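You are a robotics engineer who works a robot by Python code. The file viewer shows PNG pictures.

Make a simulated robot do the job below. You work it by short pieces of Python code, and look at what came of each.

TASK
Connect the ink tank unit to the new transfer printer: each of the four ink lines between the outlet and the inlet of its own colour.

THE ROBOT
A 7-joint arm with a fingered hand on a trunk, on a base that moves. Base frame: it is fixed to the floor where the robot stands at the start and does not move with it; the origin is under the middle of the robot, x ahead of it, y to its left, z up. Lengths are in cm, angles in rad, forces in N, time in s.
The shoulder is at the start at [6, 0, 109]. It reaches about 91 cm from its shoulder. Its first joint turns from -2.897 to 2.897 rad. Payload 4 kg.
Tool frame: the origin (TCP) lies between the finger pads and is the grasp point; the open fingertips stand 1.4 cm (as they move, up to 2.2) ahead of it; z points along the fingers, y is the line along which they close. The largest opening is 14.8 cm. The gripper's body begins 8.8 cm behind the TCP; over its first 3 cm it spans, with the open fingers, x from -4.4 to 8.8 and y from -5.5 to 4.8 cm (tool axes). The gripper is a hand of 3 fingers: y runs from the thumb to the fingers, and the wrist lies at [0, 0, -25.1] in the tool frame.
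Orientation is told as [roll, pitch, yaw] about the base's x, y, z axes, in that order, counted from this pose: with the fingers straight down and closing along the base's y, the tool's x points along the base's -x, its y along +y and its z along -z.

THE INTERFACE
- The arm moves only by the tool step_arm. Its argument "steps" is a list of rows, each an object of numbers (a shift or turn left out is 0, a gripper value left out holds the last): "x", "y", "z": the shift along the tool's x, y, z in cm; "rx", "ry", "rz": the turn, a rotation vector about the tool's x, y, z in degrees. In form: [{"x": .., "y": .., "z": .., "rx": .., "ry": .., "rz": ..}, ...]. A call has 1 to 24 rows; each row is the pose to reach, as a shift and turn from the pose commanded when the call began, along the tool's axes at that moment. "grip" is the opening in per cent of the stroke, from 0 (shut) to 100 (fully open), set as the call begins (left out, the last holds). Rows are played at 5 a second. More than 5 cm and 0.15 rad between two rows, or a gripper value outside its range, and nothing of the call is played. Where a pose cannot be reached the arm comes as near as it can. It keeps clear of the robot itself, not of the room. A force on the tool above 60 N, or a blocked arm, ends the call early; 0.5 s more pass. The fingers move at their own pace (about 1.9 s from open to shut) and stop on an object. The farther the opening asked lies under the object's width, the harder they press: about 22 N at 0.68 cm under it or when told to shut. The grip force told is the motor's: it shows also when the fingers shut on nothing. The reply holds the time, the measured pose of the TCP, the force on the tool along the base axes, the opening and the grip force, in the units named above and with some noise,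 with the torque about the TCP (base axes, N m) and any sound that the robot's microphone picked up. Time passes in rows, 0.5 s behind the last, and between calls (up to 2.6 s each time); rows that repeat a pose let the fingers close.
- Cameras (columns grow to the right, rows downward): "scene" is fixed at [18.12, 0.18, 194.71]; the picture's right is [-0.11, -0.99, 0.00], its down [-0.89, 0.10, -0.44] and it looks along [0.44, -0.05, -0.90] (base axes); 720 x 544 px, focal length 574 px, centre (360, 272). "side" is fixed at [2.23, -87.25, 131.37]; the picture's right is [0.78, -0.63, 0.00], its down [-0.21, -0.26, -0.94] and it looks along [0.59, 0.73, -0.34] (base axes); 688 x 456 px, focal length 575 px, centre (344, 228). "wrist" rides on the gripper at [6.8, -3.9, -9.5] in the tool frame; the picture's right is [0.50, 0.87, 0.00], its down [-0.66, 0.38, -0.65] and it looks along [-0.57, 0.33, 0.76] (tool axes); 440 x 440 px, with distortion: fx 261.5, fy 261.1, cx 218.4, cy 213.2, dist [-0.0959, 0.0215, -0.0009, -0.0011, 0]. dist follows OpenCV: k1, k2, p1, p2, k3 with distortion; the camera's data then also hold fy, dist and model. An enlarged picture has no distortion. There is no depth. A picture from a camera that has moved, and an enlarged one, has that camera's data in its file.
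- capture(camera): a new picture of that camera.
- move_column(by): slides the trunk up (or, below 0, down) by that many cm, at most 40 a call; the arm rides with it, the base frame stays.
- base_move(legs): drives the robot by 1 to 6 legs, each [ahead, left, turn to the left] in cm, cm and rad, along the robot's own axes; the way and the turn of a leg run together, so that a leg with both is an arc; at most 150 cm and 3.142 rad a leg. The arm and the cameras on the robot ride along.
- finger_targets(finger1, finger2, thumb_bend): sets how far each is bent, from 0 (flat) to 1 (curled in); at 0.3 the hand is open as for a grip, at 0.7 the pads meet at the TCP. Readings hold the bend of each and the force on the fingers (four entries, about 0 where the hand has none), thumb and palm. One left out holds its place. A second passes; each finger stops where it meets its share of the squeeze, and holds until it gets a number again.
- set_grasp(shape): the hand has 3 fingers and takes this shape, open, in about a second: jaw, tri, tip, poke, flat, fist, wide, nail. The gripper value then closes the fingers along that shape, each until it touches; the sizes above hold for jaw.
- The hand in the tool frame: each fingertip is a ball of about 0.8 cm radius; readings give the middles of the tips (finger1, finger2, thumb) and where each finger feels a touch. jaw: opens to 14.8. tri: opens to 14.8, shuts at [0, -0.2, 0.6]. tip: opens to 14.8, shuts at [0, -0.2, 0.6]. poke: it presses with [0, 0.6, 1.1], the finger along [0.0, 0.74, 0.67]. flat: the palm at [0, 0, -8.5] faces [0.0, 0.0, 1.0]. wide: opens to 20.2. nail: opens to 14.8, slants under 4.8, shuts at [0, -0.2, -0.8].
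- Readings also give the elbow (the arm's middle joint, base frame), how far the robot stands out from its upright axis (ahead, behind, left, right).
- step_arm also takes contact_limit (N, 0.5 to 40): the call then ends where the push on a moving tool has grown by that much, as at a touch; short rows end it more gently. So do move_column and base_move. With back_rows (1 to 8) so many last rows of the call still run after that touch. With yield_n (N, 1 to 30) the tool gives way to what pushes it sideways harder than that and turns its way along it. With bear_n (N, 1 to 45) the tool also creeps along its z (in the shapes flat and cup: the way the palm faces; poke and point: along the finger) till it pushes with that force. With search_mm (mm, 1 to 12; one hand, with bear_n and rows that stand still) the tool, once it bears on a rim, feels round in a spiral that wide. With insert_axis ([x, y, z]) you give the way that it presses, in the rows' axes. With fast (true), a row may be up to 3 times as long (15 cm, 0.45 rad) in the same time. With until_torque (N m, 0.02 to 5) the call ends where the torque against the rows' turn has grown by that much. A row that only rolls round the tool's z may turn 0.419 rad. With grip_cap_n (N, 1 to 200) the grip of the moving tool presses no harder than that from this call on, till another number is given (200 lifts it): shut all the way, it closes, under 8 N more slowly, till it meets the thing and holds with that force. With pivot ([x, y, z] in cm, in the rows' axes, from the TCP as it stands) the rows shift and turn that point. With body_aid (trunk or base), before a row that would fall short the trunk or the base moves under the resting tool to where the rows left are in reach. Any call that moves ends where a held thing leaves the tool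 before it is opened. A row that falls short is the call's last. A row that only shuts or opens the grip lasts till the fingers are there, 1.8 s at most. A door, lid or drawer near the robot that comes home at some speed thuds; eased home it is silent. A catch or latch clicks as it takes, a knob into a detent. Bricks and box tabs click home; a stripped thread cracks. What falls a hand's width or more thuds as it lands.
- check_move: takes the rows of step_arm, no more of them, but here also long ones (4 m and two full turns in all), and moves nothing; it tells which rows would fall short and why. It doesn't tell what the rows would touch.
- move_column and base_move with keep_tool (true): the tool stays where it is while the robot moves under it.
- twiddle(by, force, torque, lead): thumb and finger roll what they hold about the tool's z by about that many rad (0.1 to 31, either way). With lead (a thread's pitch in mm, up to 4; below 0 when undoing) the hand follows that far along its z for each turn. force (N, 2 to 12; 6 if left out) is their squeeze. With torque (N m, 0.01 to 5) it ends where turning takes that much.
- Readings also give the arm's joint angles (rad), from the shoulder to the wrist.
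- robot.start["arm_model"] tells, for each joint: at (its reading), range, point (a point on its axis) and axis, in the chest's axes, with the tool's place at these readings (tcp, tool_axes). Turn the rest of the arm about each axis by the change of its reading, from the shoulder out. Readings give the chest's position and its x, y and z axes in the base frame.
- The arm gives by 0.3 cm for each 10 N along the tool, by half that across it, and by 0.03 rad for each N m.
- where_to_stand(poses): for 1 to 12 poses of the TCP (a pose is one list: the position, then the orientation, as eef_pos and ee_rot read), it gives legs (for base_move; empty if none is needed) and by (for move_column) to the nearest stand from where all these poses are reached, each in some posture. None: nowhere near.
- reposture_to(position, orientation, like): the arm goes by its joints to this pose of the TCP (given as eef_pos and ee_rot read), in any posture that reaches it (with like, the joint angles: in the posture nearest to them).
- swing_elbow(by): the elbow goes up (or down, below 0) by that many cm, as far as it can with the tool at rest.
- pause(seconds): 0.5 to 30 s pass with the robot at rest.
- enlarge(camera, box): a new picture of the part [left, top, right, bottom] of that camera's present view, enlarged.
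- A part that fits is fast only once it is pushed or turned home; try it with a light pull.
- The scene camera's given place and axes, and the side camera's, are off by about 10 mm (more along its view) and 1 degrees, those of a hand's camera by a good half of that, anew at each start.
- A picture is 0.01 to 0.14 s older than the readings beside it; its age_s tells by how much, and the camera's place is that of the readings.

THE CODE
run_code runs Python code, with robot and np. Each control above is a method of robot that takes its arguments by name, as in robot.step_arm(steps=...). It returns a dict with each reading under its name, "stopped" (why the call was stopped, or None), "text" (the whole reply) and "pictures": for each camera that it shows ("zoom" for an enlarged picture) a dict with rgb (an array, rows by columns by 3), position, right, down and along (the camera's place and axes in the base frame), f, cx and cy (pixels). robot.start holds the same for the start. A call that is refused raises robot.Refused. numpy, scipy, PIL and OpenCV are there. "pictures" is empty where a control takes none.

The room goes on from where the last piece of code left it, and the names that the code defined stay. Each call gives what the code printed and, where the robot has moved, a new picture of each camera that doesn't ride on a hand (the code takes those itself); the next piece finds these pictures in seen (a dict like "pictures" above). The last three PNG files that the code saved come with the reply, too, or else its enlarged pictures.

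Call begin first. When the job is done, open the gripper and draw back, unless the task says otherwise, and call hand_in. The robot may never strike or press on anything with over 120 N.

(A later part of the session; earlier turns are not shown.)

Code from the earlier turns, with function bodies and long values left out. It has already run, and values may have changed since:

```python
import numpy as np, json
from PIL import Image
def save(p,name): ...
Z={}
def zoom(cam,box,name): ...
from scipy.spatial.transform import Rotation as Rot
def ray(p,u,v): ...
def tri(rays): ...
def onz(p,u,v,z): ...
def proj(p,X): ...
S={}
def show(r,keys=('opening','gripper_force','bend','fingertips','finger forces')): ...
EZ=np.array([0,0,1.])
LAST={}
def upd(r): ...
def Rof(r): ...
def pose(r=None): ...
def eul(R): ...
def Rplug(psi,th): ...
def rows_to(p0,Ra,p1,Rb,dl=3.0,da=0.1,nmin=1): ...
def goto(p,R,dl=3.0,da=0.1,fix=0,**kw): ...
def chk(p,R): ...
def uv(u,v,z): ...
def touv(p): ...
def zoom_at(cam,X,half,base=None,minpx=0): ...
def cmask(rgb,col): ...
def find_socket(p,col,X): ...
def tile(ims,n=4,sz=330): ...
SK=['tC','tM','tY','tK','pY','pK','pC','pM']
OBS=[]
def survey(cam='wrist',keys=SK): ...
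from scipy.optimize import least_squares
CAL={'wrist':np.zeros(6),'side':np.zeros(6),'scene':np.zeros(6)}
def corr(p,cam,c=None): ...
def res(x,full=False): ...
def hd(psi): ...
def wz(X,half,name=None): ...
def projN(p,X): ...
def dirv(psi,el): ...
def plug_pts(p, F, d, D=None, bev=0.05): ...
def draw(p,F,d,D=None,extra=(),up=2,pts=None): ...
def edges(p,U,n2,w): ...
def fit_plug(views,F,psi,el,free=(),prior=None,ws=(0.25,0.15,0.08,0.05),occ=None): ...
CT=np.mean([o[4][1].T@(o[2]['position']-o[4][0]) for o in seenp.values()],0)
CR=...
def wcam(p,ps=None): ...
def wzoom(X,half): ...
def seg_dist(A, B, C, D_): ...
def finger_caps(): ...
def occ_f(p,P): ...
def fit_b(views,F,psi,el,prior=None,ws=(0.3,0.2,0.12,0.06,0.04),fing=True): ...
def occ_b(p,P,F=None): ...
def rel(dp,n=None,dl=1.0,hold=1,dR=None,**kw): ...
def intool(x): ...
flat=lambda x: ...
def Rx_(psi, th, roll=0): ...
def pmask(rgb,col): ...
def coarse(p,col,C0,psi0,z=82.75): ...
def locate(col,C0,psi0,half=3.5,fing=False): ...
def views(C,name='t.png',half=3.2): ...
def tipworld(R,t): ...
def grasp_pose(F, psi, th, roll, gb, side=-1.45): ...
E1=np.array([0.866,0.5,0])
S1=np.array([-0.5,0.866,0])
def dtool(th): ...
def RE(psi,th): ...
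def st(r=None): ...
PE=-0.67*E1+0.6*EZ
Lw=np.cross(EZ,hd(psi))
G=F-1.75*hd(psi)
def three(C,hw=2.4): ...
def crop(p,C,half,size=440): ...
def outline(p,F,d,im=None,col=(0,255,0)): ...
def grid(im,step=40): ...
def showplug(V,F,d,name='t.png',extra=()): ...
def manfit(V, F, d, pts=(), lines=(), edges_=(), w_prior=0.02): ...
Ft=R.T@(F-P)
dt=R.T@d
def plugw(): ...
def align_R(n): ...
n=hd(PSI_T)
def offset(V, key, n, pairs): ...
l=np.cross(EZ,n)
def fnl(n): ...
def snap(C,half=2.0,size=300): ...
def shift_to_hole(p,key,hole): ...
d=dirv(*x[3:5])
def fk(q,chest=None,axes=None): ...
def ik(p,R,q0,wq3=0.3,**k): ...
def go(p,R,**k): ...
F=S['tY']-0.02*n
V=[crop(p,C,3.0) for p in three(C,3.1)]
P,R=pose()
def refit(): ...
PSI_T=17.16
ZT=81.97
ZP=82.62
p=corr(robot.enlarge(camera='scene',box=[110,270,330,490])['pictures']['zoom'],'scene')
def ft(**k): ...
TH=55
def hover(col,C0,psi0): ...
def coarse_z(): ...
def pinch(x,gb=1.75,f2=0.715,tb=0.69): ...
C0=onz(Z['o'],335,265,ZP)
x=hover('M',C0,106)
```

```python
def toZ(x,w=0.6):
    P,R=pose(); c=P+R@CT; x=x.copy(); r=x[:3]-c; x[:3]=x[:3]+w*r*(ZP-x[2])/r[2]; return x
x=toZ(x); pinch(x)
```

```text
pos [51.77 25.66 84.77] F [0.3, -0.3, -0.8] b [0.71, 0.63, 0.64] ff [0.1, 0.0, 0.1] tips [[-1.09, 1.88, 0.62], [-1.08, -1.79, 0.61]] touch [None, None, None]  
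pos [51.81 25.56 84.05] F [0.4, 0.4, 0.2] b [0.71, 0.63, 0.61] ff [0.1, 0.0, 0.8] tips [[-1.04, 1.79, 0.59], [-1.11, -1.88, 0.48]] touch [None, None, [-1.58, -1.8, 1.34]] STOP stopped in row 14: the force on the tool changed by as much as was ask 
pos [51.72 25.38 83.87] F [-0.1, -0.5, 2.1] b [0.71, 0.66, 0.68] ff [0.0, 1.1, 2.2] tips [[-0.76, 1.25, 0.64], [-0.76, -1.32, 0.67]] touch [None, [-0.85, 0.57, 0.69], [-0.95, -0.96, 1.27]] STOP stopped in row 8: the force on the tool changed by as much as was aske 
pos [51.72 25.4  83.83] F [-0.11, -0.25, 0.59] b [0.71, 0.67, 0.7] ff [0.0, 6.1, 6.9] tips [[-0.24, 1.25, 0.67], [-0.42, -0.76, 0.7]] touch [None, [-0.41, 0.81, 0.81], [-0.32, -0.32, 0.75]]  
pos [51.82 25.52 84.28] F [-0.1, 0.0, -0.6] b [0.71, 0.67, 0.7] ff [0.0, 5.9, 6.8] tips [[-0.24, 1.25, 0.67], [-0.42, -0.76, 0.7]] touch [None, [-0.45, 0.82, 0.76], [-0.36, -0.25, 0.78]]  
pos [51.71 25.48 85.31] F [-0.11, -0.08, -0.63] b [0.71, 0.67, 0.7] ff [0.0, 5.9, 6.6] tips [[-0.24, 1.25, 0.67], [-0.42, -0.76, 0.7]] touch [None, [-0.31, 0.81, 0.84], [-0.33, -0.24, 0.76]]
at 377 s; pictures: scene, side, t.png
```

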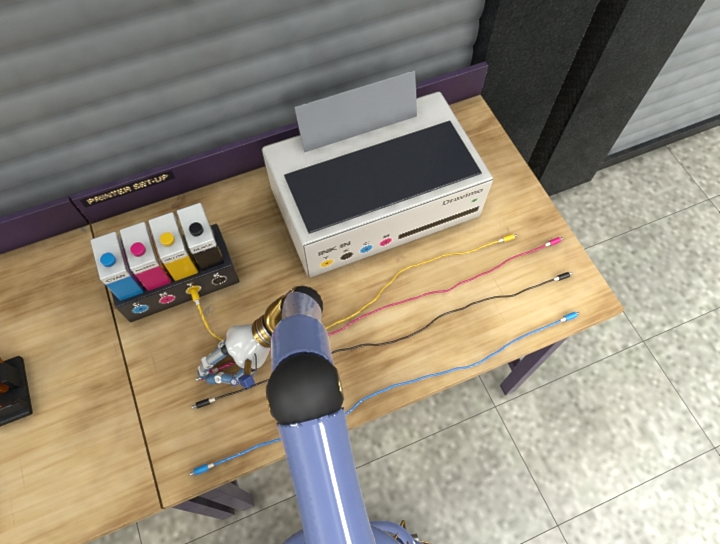

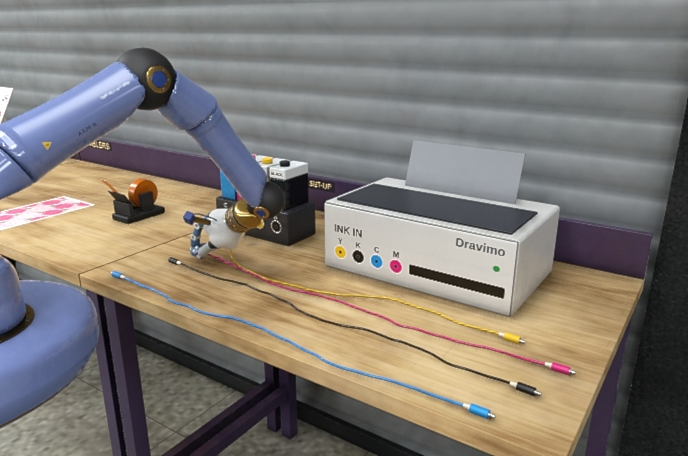

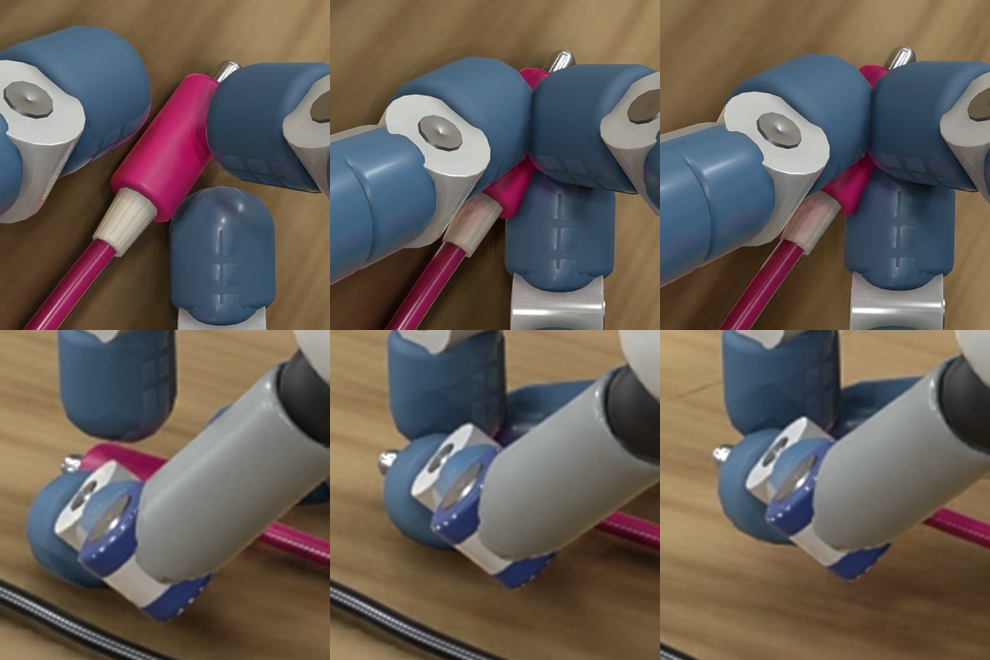

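```python
FT0=0.1*E1+0.25*S1+2.35*EZ
def carry(key,psi,vias=(),stand=2.2,col=None):
    global Ft,dt,n,l,V,F,d,KEY
    KEY=key; Ft=FT0.copy(); dt=dtool(TH); n=hd(psi); l=np.cross(EZ,n)
    for p,ps in vias:
        R=RE(ps,TH); go(p-R@Ft,R,dl=1.0,da=0.06); st()
    R=RE(psi,TH); go(S[key]-(stand+2)*n+2*EZ-R@Ft,R,dl=1.0,da=0.06); st()
    go(S[key]-stand*n-R@Ft,R,dl=0.6,contact_limit=4); upd(robot.pause(seconds=0.8)); st(); print(LAST['joint angles'],LAST['elbow'])
    look()
def look(half=3.0,back=0.3):
    global V,F,d
    F,d=plugw(); C=F-back*d
    V=[crop(p,C,half) for p in three(C,half+0.1)]
    showplug(V,F,d,extra=[S[KEY]])
carry('tM',PSI_T,vias=[(uv(57,12,91),107),(uv(64,15,93),60)])
```

```text
pos [51.99 25.16 92.28] F [-0.5, 0.0, -0.4] b [0.71, 0.67, 0.7] ff [0.0, 5.8, 6.6] tips [[-0.24, 1.25, 0.67], [-0.42, -0.76, 0.7]] touch [None, [-0.38, 0.82, 0.81], [-0.44, -0.23, 0.82]]  
pos [56.28 30.2  94.19] F [0.0, 1.3, -0.4] b [0.71, 0.67, 0.7] ff [0.1, 5.1, 6.4] tips [[-0.24, 1.26, 0.71], [-0.44, -0.72, 0.66]] touch [None, [-0.5, 0.8, 0.84], [-0.29, -0.05, 0.8]]  
STOPPED stopped in row 10: the held thing left the tool; the commanded pose is now the measured one
Traceback (most recent call last):
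  File "code59", line 16, in <module>
    carry('tM',PSI_T,vias=[(uv(57,12,91),107),(uv(64,15,93),60)])
    ~~~~~^^^^^^^^^^^^^^^^^^^^^^^^^^^^^^^^^^^^^^^^^^^^^^^^^^^^^^^^
  File "code59", line 8, in carry
    R=RE(psi,TH); go(S[key]-(stand+2)*n+2*EZ-R@Ft,R,dl=1.0,da=0.06); st()
                  ~~^^^^^^^^^^^^^^^^^^^^^^^^^^^^^^^^^^^^^^^^^^^^^^^
  File "code52", line 7, in go
    if r['stopped']: raise RuntimeError(r['stopped'])
                     ^^^^^^^^^^^^^^^^^^^^^^^^^^^^^^^^
RuntimeError: stopped in row 10: the held thing left the tool; the commanded pose is now the measured one
at 385 s; pictures: scene, side
```

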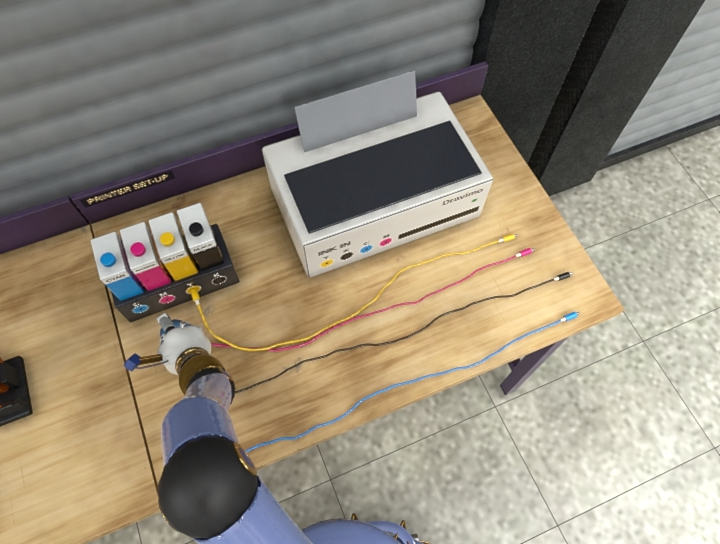

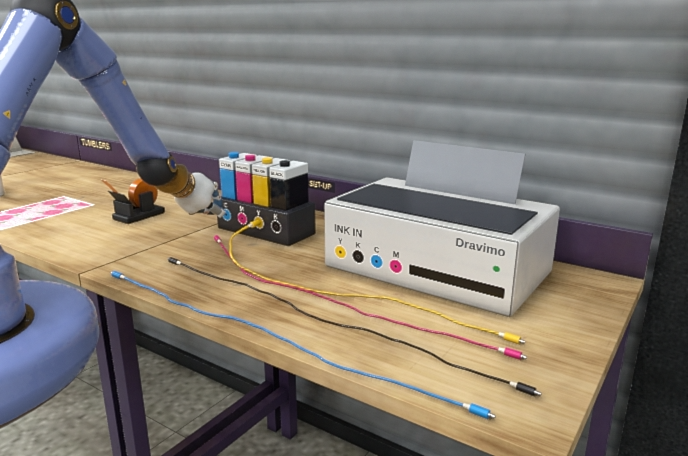

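```python
print(LAST['text'])
ft(finger2=0.58,thumb_bend=0.55)
P,R=pose(); go(P+8*EZ-2*n,R,dl=2)
go(uv(55,-12,104),RE(60,50),dl=2.5)
p=corr(robot.enlarge(camera='scene',box=[110,270,330,490])['pictures']['zoom'],'scene'); save(p,'s.png'); Z['o']=p
save(robot.enlarge(camera='side',box=[150,190,340,310])['pictures']['zoom'],'t.png')
```

```text
time_s: 385.1
eef_pos: [59.64, 31.76, 91.39]
ee_rot: [0.623, 0.793, -1.776]
ft_force: [-0.3, -0.3, 0.2]
torque: [-0.01, -0.01, 0.02]
opening: 0.0
gripper_force: 0.0
shape: fingers
bend: [0.7, 0.7, 0.69]
finger forces: [0.0, 0.0, 0.0, 0.1, 0.0, 0.1]
fingertips: [[0.68, 0.24, 0.56], [-0.7, 0.29, 0.48], [0.0, -0.98, 0.57]]
joint angles: [-0.674, 0.686, -0.195, 1.997, -0.23, -0.513, 1.321]
elbow: [24.97, 14.46, 132.62]
joints allow a turn about the tool's z of: [4.189, -6.283]
trunk travel left (down, up): [-52.4, 6.6]
robot x, y, heading: [-0.06, -0.12, 0.004]
stands out: [61.8, 28.5, 36.2, 26.1]
chest position: [-0.03, 0.07, 108.97]
chest axes: [[1.0, 0.0001, 0.0], [-0.0001, 1.0, -0.0005], [0.0, 0.0005, 1.0]]
heard: thud
stopped in row 10: the held thing left the tool; the commanded pose is now the measured one
at 391 s; pictures: scene, side, s.png, t.png
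```

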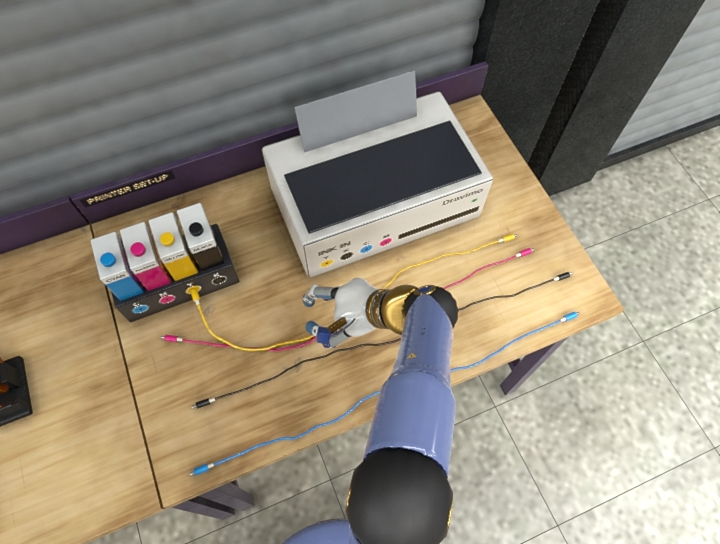

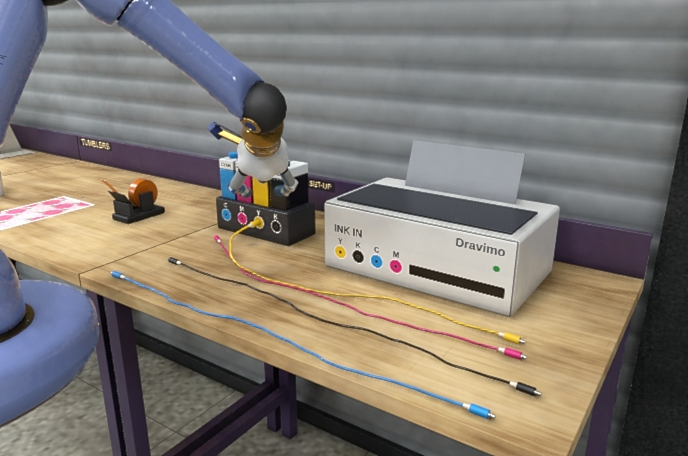

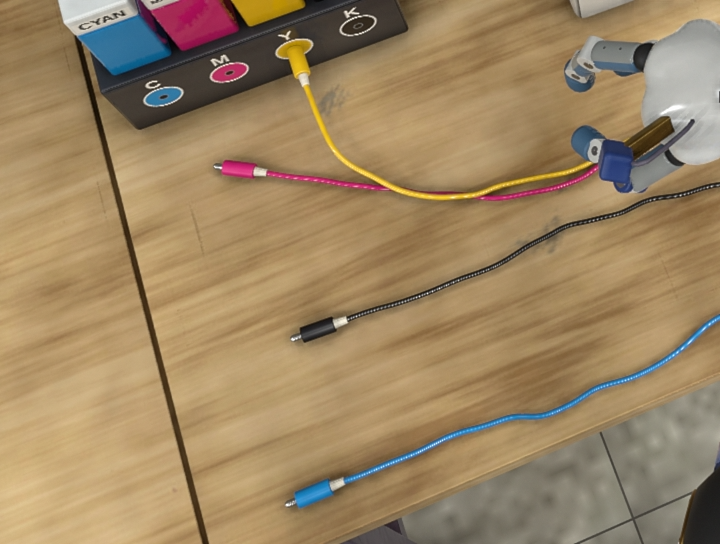

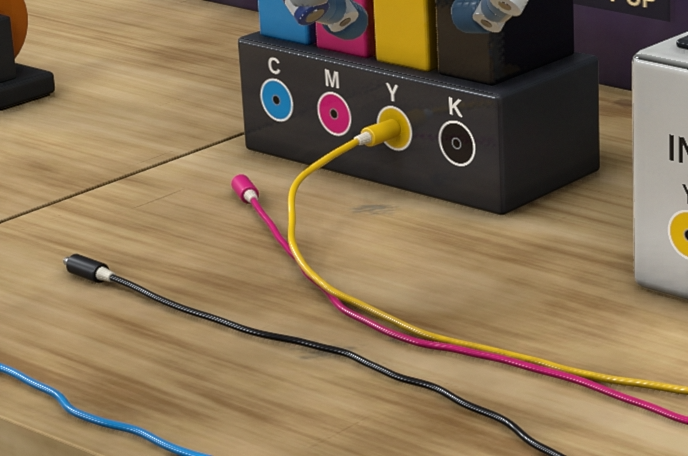

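```python
TH=50; RO=12
def RG_(psi,th=None,ro=None):
    th=TH if th is None else th; ro=RO if ro is None else ro
    return Rot.from_rotvec(hd(psi)*np.radians(ro)).as_matrix()@RE(psi,th)
def T3(e,s,z): return e*E1+s*S1+z*EZ
def hover(col,C0,psi0,via=True):
    ft(finger1=0.70,finger2=0.70,thumb_bend=0.55)
    R=RG_(psi0); p=C0+4*EZ+0.2*np.cross(EZ,hd(psi0))+0.6*hd(psi0)
    if via: go(p+5*EZ,R,dl=2.5)
    go(p,R,dl=1.5,contact_limit=5); upd(robot.pause(seconds=0.5)); print(LAST['joint angles'],LAST['elbow'])
    save(robot.capture(camera='wrist')['pictures']['wrist'],'w.png')
    return toZ(locate(col,C0,psi0))
C0=onz(Z['o'],318,329,ZP); print(C0)
x=hover('K',C0,106)
```

```text
[46.68 27.35 82.62]
pose error 0.49 0.38
[-0.136, 0.902, 0.103, 1.635, -2.244, -1.1, 2.011] [34.41, 4.25, 127.01]
plug K [ 46.35  28.84  82.13 104.65  -0.  ] iou 0.82 sd [0.01 0.02 0.04 0.16 0.  ]
at 398 s; pictures: scene, side, w.png, loc.png
```

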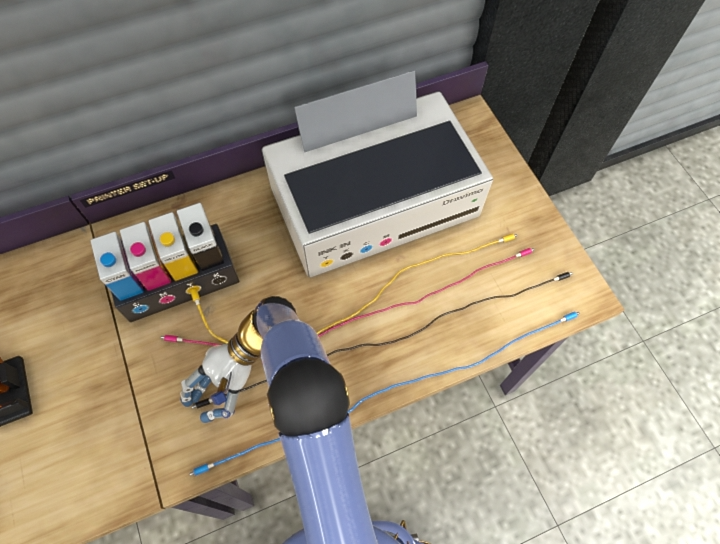

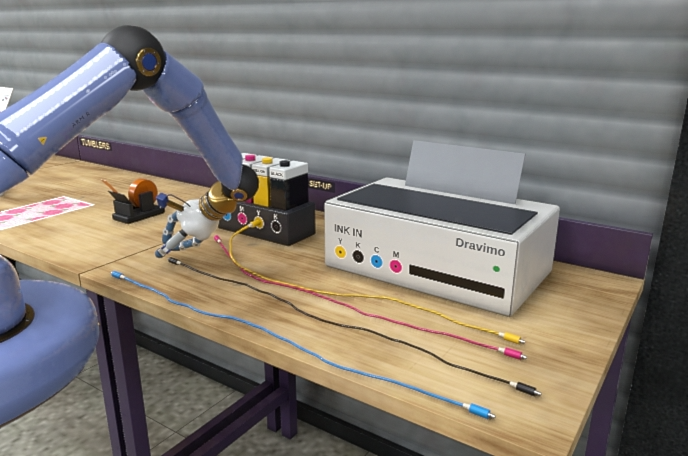

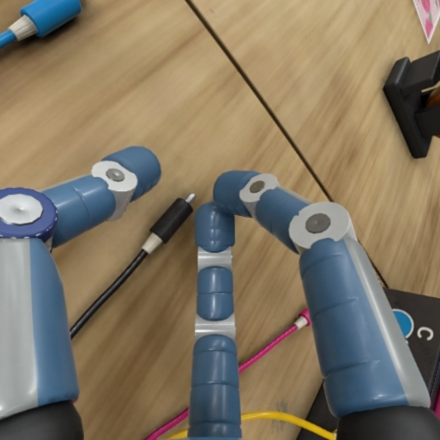

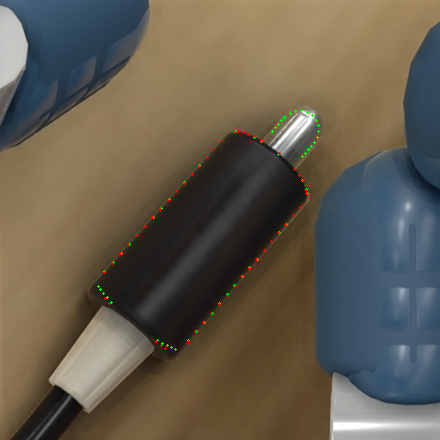

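```python
toZ.__defaults__=(1.0,); x=toZ(x); print(x)
F2T=T3(-0.42,0.73,0.6)
def tipsw():
    P,R=pose(); return [P+R@np.array(t) for t in LAST['fingertips']]
def pinch1(x,gb=1.8):
    global G,Lw
    F=x[:3].copy(); psi=x[3]; R=RG_(psi); G=F-gb*hd(psi); G[2]=ZP; Lw=np.cross(EZ,hd(psi))
    ft(thumb_bend=0.57)
    A=G+0.15*hd(psi)-1.7*Lw
    go(A+2.4*EZ-R@F2T,R,fix=1); go(A+1.0*EZ-R@F2T,R,dl=0.4,contact_limit=4); st()
    rel([0,0,-1.1],n=22,contact_limit=2); st(); print('tip heights',[round(t[2]-ZT,2) for t in tipsw()])
    a=snap(G,3,330)
    rel(0.35*Lw,n=3); ft(thumb_bend=0.615); st()
    rel([0,0,-0.5],n=10,contact_limit=2); st(); print('tip heights',[round(t[2]-ZT,2) for t in tipsw()])
    return np.hstack([a,snap(G,3,330)])
def pinch2(tb=0.685):
    ft(thumb_bend=tb); upd(robot.pause(seconds=1)); st(); print('tip heights',[round(t[2]-ZT,2) for t in tipsw()])
    b=snap(G,3,330)
    rel([0,0,0.4],n=2); st()
    rel([0,0,0.8],n=4); upd(robot.pause(seconds=0.5)); st()
    return np.hstack([b,snap(G+1.1*EZ,3,330)])
a=pinch1(x); b=pinch2()
Image.fromarray(np.hstack([a,b])).save('t.png')
```

```text
[ 46.25  28.62  82.62 104.65  -0.  ]
pose error 0.33 0.33
pos [48.09 27.16 84.29] F [0.7, 0.5, 1.0] b [0.7, 0.69, 0.56] ff [0.1, 0.1, 0.0] tips [[-0.47, 0.77, 0.57], [-1.68, -2.9, 0.56]] touch [None, None, None]  
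pos [48.08 27.02 83.86] F [0.1, -0.2, 1.2] b [0.7, 0.69, 0.56] ff [0.0, 0.1, 1.0] tips [[-0.47, 0.77, 0.57], [-1.66, -2.83, 0.64]] touch [None, None, [-2.23, -2.79, 1.45]] STOP stopped in row 8: the force on the tool changed by as much as was aske 
tip heights [np.float64(2.14), np.float64(1.02), np.float64(0.84)]
pos [47.57 26.79 83.98] F [-0.11, -0.05, 0.52] b [0.69, 0.7, 0.63] ff [0.1, 0.1, 0.6] tips [[-0.38, 0.72, 0.59], [-0.97, -1.72, 0.53]] touch [None, None, [-1.03, -0.96, 0.6]]  
pos [47.72 26.99 83.97] F [1.0, 0.9, 1.8] b [0.69, 0.7, 0.63] ff [0.0, 2.8, 0.9] tips [[-0.39, 0.68, 0.6], [-0.97, -1.72, 0.53]] touch [None, [-0.61, 0.17, 0.84], [-1.06, -1.03, 0.56]] STOP stopped in row 5: the force on the tool changed by as much as was aske 
tip heights [np.float64(2.38), np.float64(1.19), np.float64(1.29)]
pos [47.58 26.98 83.95] F [-0.17, -0.09, 2.92] b [0.7, 0.69, 0.68] ff [0.0, 4.4, 4.4] tips [[-0.56, 0.87, 0.46], [-0.81, -1.43, 0.89]] touch [None, [-0.65, 0.4, 0.82], [-0.84, -0.86, 0.87]]  
tip heights [np.float64(2.25), np.float64(1.09), np.float64(1.11)]
pos [47.63 27.02 84.24] F [0.2, -0.4, -0.1] b [0.7, 0.69, 0.68] ff [0.0, 3.5, 3.5] tips [[-0.68, 0.73, 0.63], [-0.9, -1.49, 0.83]] touch [None, [-0.93, 0.32, 0.8], [-1.02, -0.85, 0.93]]  
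pos [47.65 26.98 85.11] F [0.26, 0.15, -0.44] b [0.7, 0.69, 0.68] ff [0.0, 3.6, 3.5] tips [[-0.68, 0.73, 0.63], [-0.9, -1.49, 0.83]] touch [None, [-0.84, 0.22, 0.71], [-0.91, -0.86, 0.93]]
at 412 s; pictures: scene, side, t.png
```

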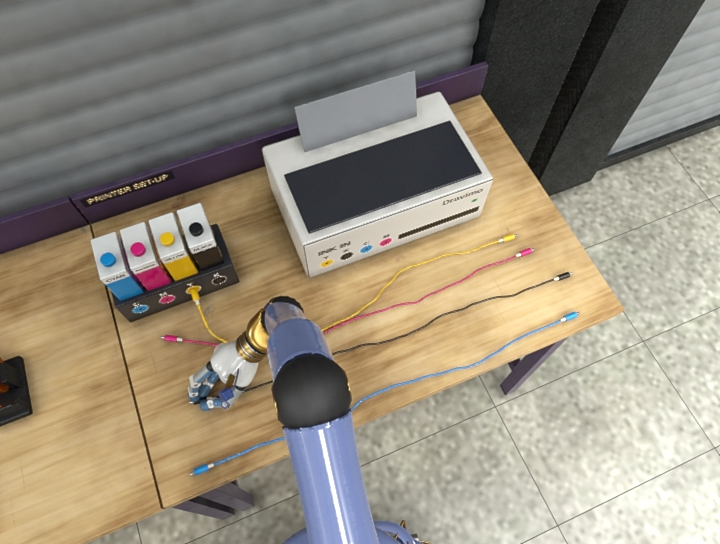

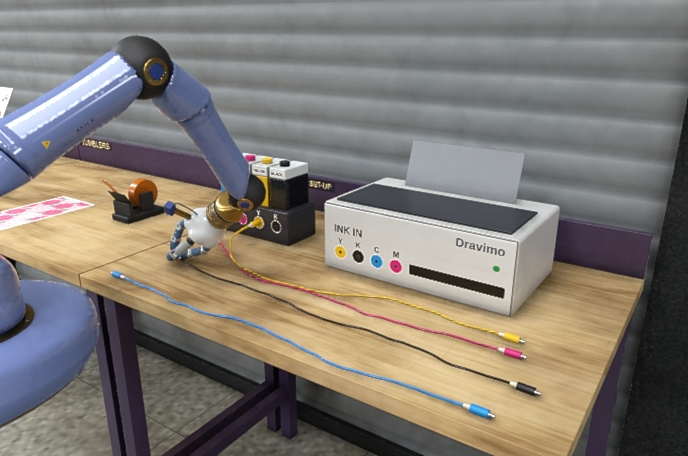

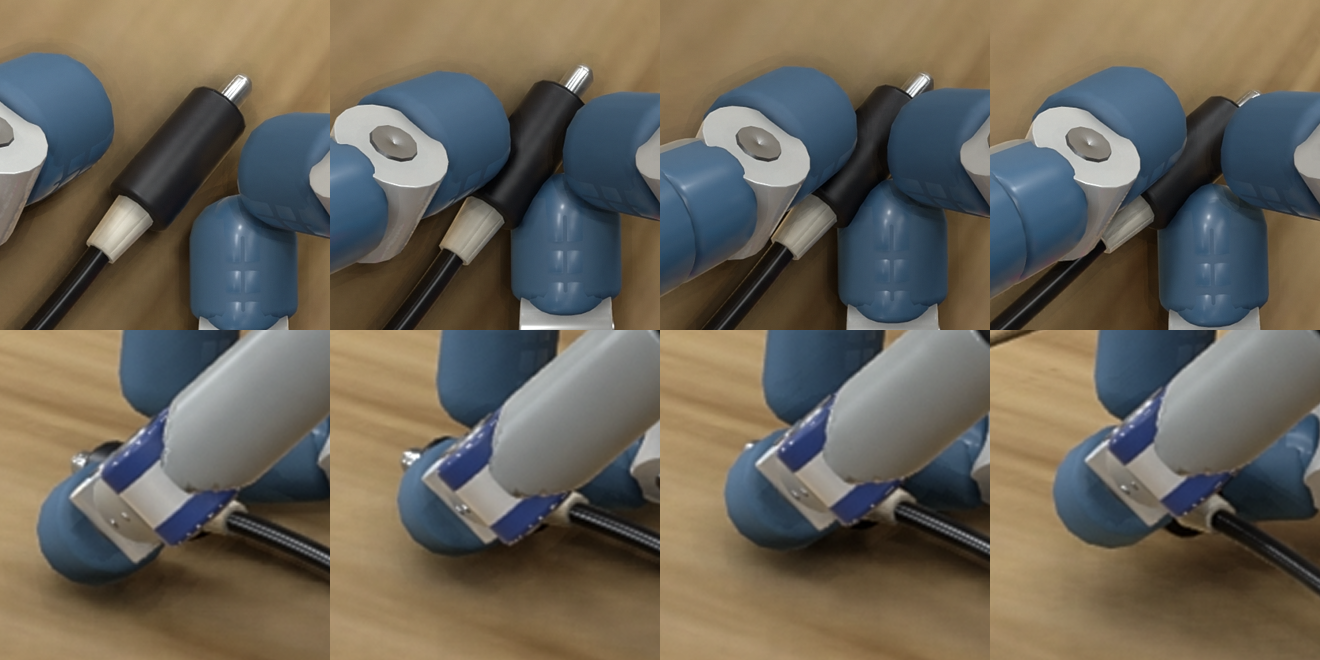

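```python
rel([0,0,-1.3],n=13,contact_limit=2); ft(thumb_bend=0.57); rel(-0.3*Lw+0.1*EZ); rel([0,0,3],dl=1)
x=hover('K',G+0.5*hd(105),100,via=False)
def bear(N_,rows=6):
    P,R=pose(); return upd(robot.step_arm(steps=[{}]*rows,bear_n=N_,insert_axis=(R.T@-EZ).tolist()))
def hs(): print('tip heights',[round(float(t[2]-ZT),2) for t in tipsw()])
def pinch1(x,gb=1.8,pre=4):
    global G,Lw
    F=x[:3].copy(); psi=x[3]; R=RG_(psi); G=F-gb*hd(psi); G[2]=ZP; Lw=np.cross(EZ,hd(psi))
    ft(thumb_bend=0.58)
    A=G+0.15*hd(psi)-1.55*Lw
    go(A+2.4*EZ-R@F2T,R,fix=1); go(A+1.0*EZ-R@F2T,R,dl=0.4,contact_limit=4); st()
    rel([0,0,-1.1],n=22,contact_limit=2); st(); hs()
    bear(pre); st(); hs()
    a=snap(G,3,330)
    ft(thumb_bend=0.62); st(); hs()
    bear(pre); st(); hs()
    return np.hstack([a,snap(G,3,330)])
RO=14
a=pinch1(x)
Image.fromarray(a).save('t.png')
```

```text
[-0.136, 0.867, 0.091, 1.724, -2.14, -1.025, 1.986] [33.52, 3.99, 127.95]
plug K [ 46.33  29.06  81.9  103.78  -0.  ] iou 0.81 sd [0.01 0.02 0.04 0.15 0.  ]
pose error 0.3 0.42
pos [47.37 27.37 84.34] F [0.4, -0.6, -0.3] b [0.69, 0.7, 0.57] ff [0.1, 0.0, 0.0] tips [[-0.39, 0.71, 0.58], [-1.63, -2.82, 0.57]] touch [None, None, None]  
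pos [47.46 27.24 83.81] F [-0.3, -1.0, -1.0] b [0.69, 0.7, 0.56] ff [0.2, 0.1, 0.0] tips [[-0.39, 0.71, 0.58], [-1.5, -2.69, 0.5]] touch [None, None, None] STOP stopped in row 13: the force on the tool changed by as much as was ask 
tip heights [2.2, 1.02, 1.08]
pos [47.51 27.18 83.8 ] F [-0.29, -0.54, 2.74] b [0.69, 0.7, 0.57] ff [0.0, 0.5, 3.6] tips [[-0.39, 0.71, 0.58], [-1.57, -2.71, 0.62]] touch [None, [-1.89, 2.31, -0.33], [-2.03, -2.62, 1.51]]  
tip heights [2.19, 1.0, 0.95]
pos [47.51 27.23 83.74] F [0.01, -0.6, 3.24] b [0.69, 0.7, 0.58] ff [0.0, 3.3, 0.0] tips [[-0.39, 0.71, 0.58], [-1.3, -2.29, 0.38]] touch [None, [-1.88, 2.34, -0.35], None]  
tip heights [2.13, 0.95, 1.13]
pos [47.47 27.2  83.73] F [0.47, 0.02, 3.15] b [0.69, 0.7, 0.62] ff [0.0, 3.8, 0.0] tips [[-0.39, 0.71, 0.58], [-1.19, -1.97, 0.59]] touch [None, [-1.88, 2.32, -0.36], None]  
tip heights [2.12, 0.94, 0.99]
at 431 s; pictures: scene, side, w.png, loc.png, t.png
```

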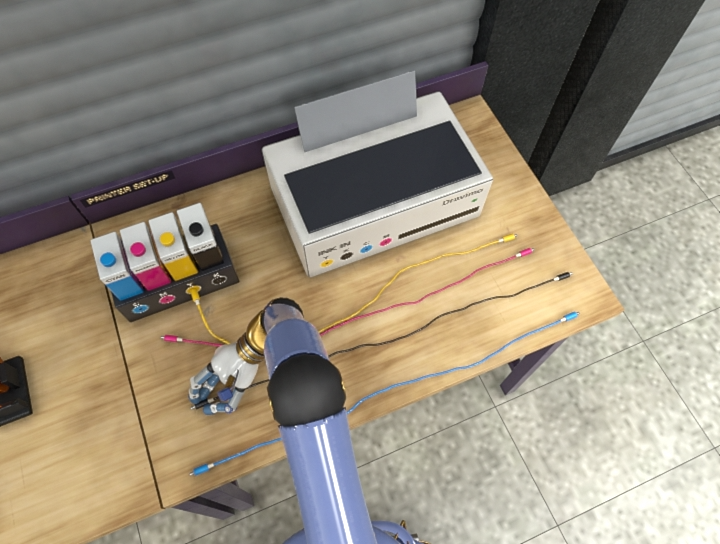

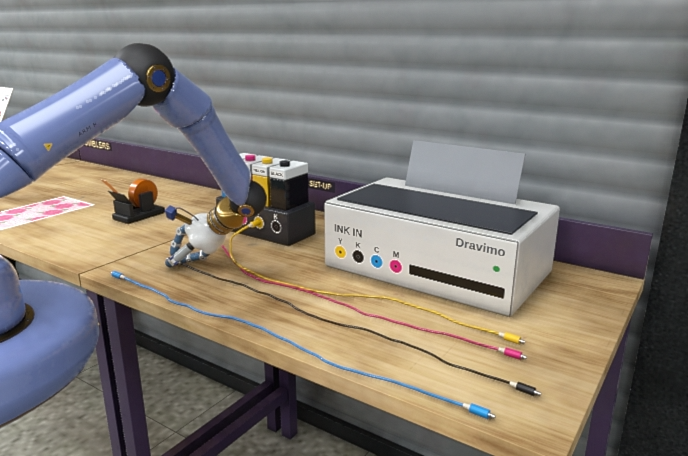

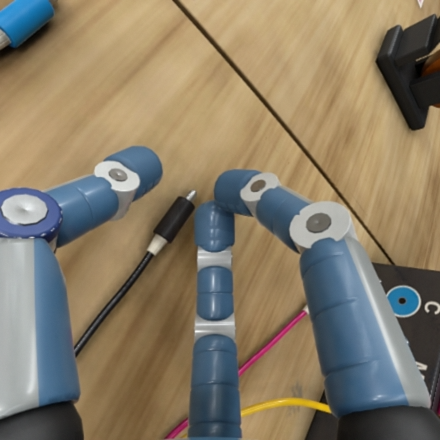

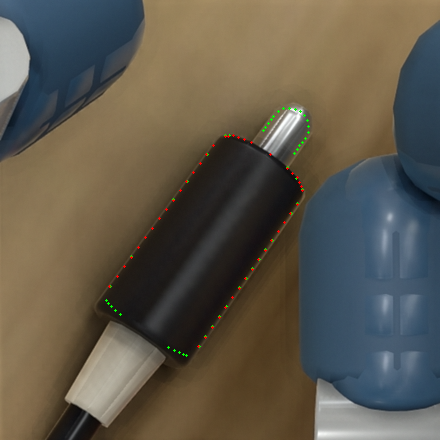

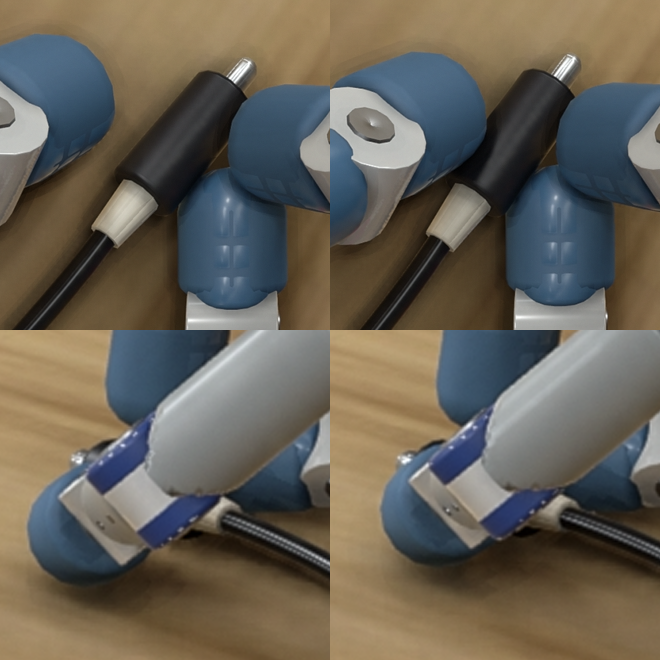

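```python
def pinch2(tb=0.70):
    ft(thumb_bend=tb); upd(robot.pause(seconds=1)); st(); hs()
    b=snap(G,3,330)
    rel([0,0,0.6],n=3); st()
    rel([0,0,0.8],n=4); upd(robot.pause(seconds=0.5)); st()
    return np.hstack([b,snap(G+1.1*EZ,3,330)])
b=pinch2(); Image.fromarray(b).save('t.png')
```

```text
pos [47.51 27.03 83.87] F [0.08, -0.54, 5.34] b [0.7, 0.68, 0.7] ff [0.0, 8.6, 11.7] tips [[-0.21, 1.13, 0.61], [-0.44, -0.66, 0.63]] touch [None, [-0.53, 0.95, 0.93], [-0.48, -0.21, 0.86]]  
tip heights [2.15, 1.08, 1.35]
pos [47.43 27.33 84.24] F [0.2, 0.1, 0.1] b [0.7, 0.67, 0.7] ff [0.0, 10.3, 9.4] tips [[-0.76, 0.9, 0.73], [-0.5, -0.89, 0.87]] touch [None, [-0.89, 0.68, 1.02], [-0.68, -0.35, 0.81]]  
pos [47.54 27.17 84.94] F [0.03, 0.37, -0.31] b [0.7, 0.67, 0.7] ff [0.0, 10.2, 9.4] tips [[-0.76, 0.9, 0.73], [-0.5, -0.89, 0.87]] touch [None, [-0.96, 0.65, 1.03], [-0.61, -0.34, 0.95]]
at 436 s; pictures: scene, side, t.png
```

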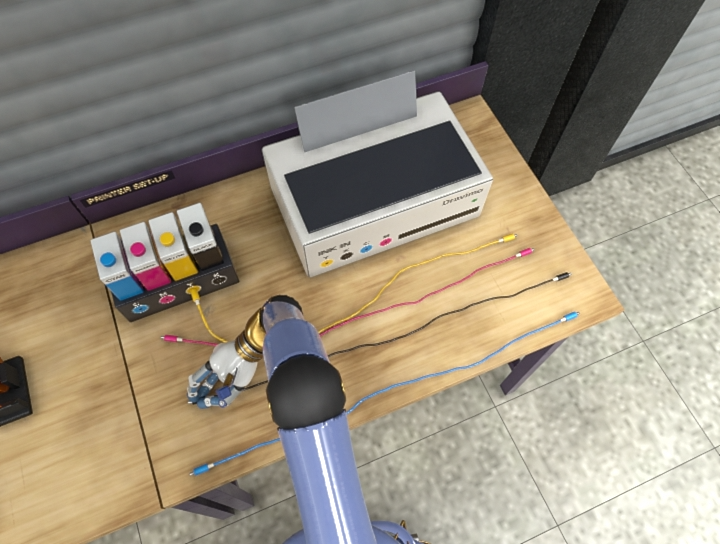

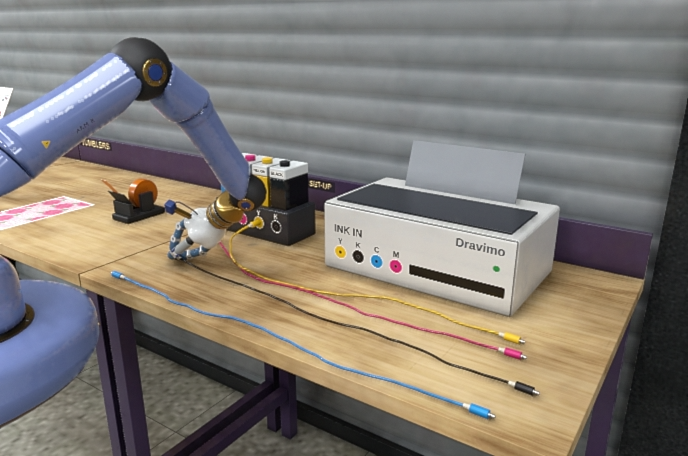

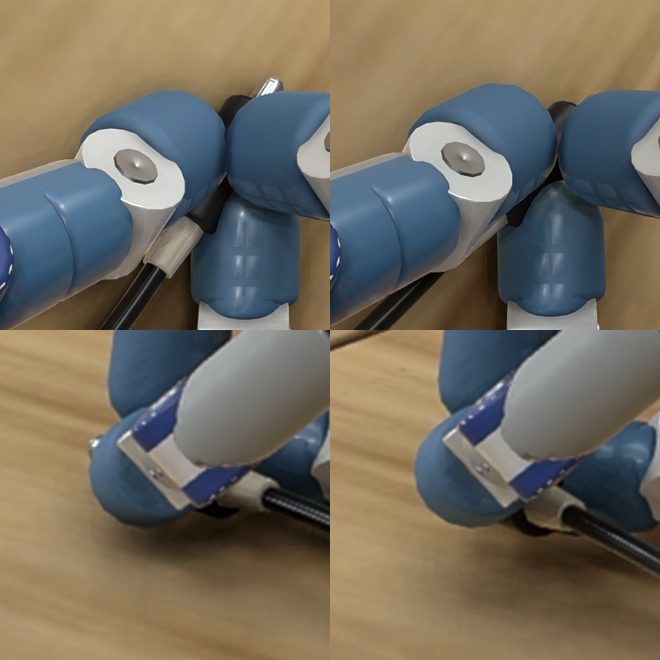

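```python
def Ft0():
    t=LAST['fingertips']; m=(np.array(t[1])+np.array(t[2]))/2
    return m+1.6*dtool(TH)-0.35*dtool(TH-90)
Ft=Ft0(); dt=dtool(TH); KEY='tK'; n=hd(PSI_T); l=np.cross(EZ,n)
def lead(p,ps,dl=0.8,da=0.05):
    R=RG_(ps); go(p-R@Ft,R,dl=dl,da=da); st()
    if LAST['finger forces'][1]<2: raise RuntimeError('grip weak')
print(touv(plugw()[0]))
lead(uv(52.5,14.5,85.5),104); lead(uv(57,12,86),80); lead(uv(62,8,86.5),55); lead(uv(66,4.5,86.5),35); lead(S['tK']-4.5*n,PSI_T+10)
ft(finger1=0.6); upd(robot.pause(seconds=0.5)); st()
look(3.0,1.2)
```

```text
[52.87 15.01 83.63]
pos [47.18 26.62 86.76] F [-0.2, 0.2, 0.0] b [0.7, 0.67, 0.7] ff [0.1, 10.4, 9.4] tips [[-0.76, 0.9, 0.73], [-0.5, -0.89, 0.87]] touch [None, [-0.87, 0.65, 1.02], [-0.7, -0.41, 1.01]]  
pos [51.55 25.16 87.35] F [-0.3, 0.2, -0.5] b [0.7, 0.67, 0.7] ff [0.0, 10.4, 9.7] tips [[-0.79, 0.97, 0.82], [-0.5, -0.89, 0.87]] touch [None, [-0.85, 0.64, 0.99], [-0.75, -0.5, 0.91]]  
pos [56.75 22.86 87.88] F [-0.3, -0.9, 0.4] b [0.7, 0.67, 0.7] ff [0.0, 10.5, 9.7] tips [[-0.79, 0.97, 0.82], [-0.5, -0.89, 0.87]] touch [None, [-0.93, 0.71, 0.96], [-0.72, -0.39, 0.93]]  
pos [61.03 21.13 87.79] F [0.3, 0.1, 0.2] b [0.7, 0.67, 0.7] ff [0.0, 10.4, 9.4] tips [[-0.79, 0.97, 0.82], [-0.5, -0.8, 0.84]] touch [None, [-0.96, 0.56, 1.05], [-0.65, -0.36, 0.95]]  
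pos [65.18 21.04 87.74] F [-0.3, -0.5, 0.8] b [0.7, 0.67, 0.7] ff [0.0, 10.2, 9.3] tips [[-0.91, 0.94, 0.75], [-0.5, -0.8, 0.84]] touch [None, [-0.94, 0.57, 0.99], [-0.64, -0.39, 0.83]]  
pos [65.15 21.04 87.75] F [0.0, 0.11, 0.21] b [0.6, 0.7, 0.7] ff [0.1, 0.1, 0.0] tips [[-0.22, 0.78, 0.63], [-0.38, -0.65, 0.6]] touch [None, None, None]
at 447 s; pictures: scene, side, t.png
```

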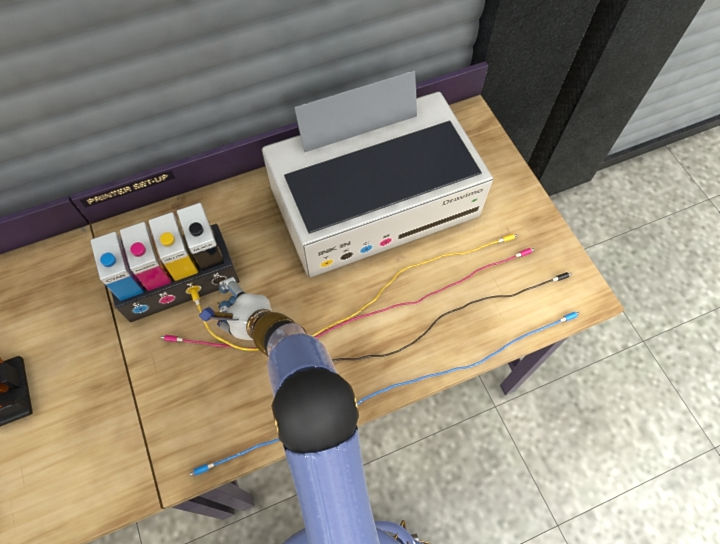

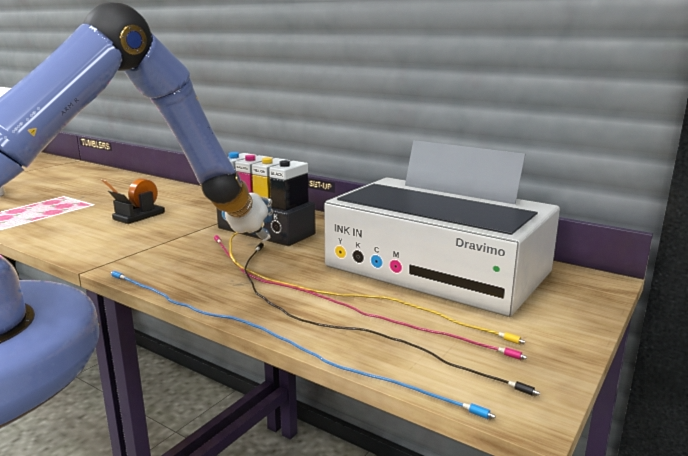

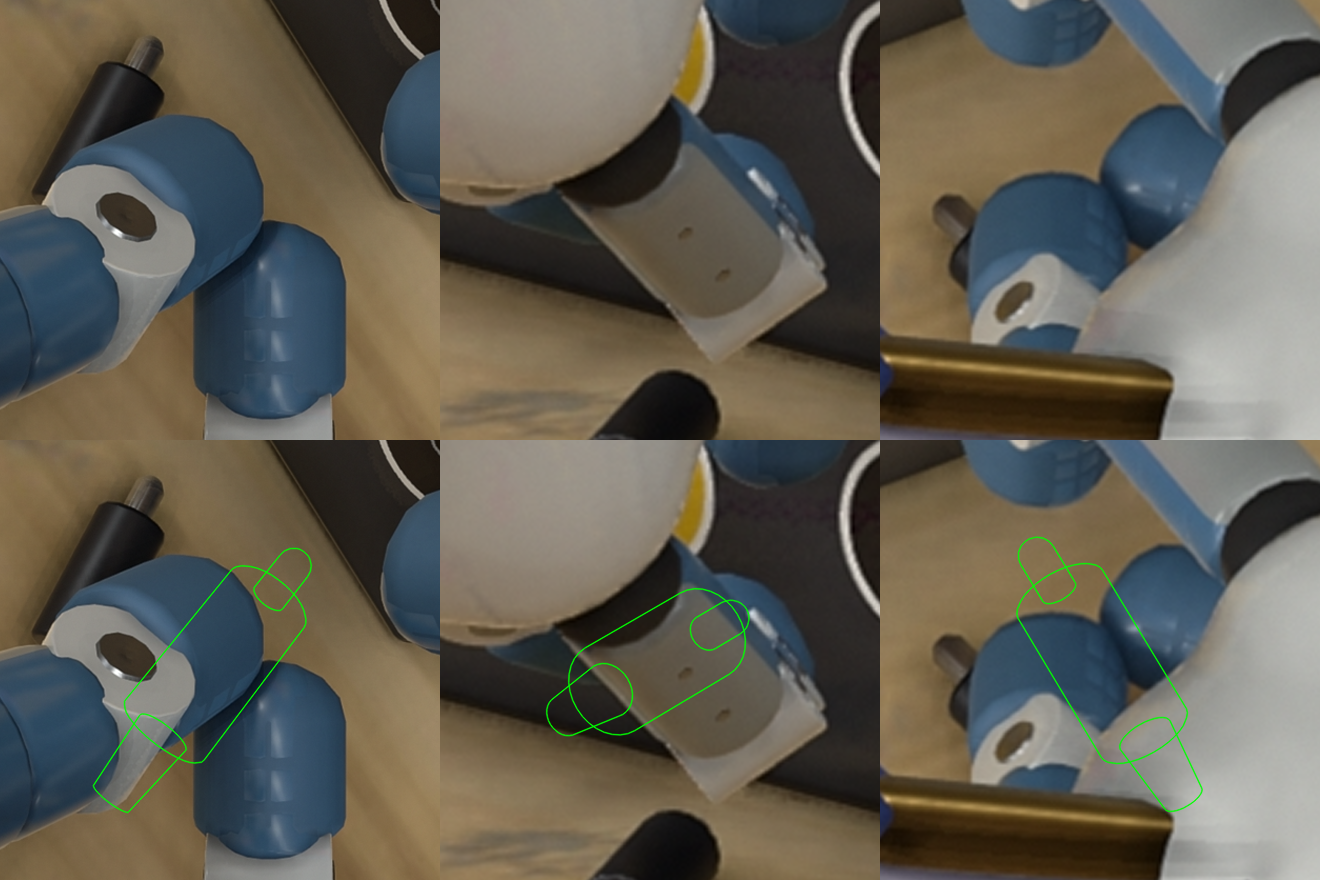

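```python
print([s for s in LAST['text'].split('\n') if 'heard' in s])
a=onz(V[0],100,125,ZP); b=onz(V[0],146,54,ZP); q=b-a; ps0=np.degrees(np.arctan2(q[1],q[0])); print(touv(a),ps0)
rel(3*EZ-1*n,dl=1)
TH=52; RO=-9
def hover(col,C0,psi0,via=True):
    ft(finger1=0.70,finger2=0.58,thumb_bend=0.55)
    R=RG_(psi0); p=C0+4*EZ+2.6*np.cross(EZ,hd(psi0))+0.6*hd(psi0)
    if via: go(p+5*EZ,R,dl=2.5)
    go(p,R,dl=1.5,contact_limit=5); upd(robot.pause(seconds=0.5)); print(LAST['joint angles'],LAST['elbow'])
    save(robot.capture(camera='wrist')['pictures']['wrist'],'w.png')
    return toZ(locate(col,C0,psi0))
C0=a; R=RG_(ps0); p=C0+6*EZ+1.5*np.cross(EZ,hd(ps0))-0.5*hd(ps0)
ft(finger1=0.70,finger2=0.58,thumb_bend=0.55); go(p,R,dl=1,contact_limit=4); upd(robot.pause(seconds=0.5))
save(robot.capture(camera='wrist')['pictures']['wrist'],'w.png')
x=toZ(locate('K',C0,ps0))
```

```text
[]
[69.94  4.62 82.62] 35.432708784393064
plug K [67.11 23.9  82.41 40.37 -0.  ] iou 0.83 sd [0.02 0.01 0.03 0.19 0.  ]
at 452 s; pictures: scene, side, w.png, loc.png
```

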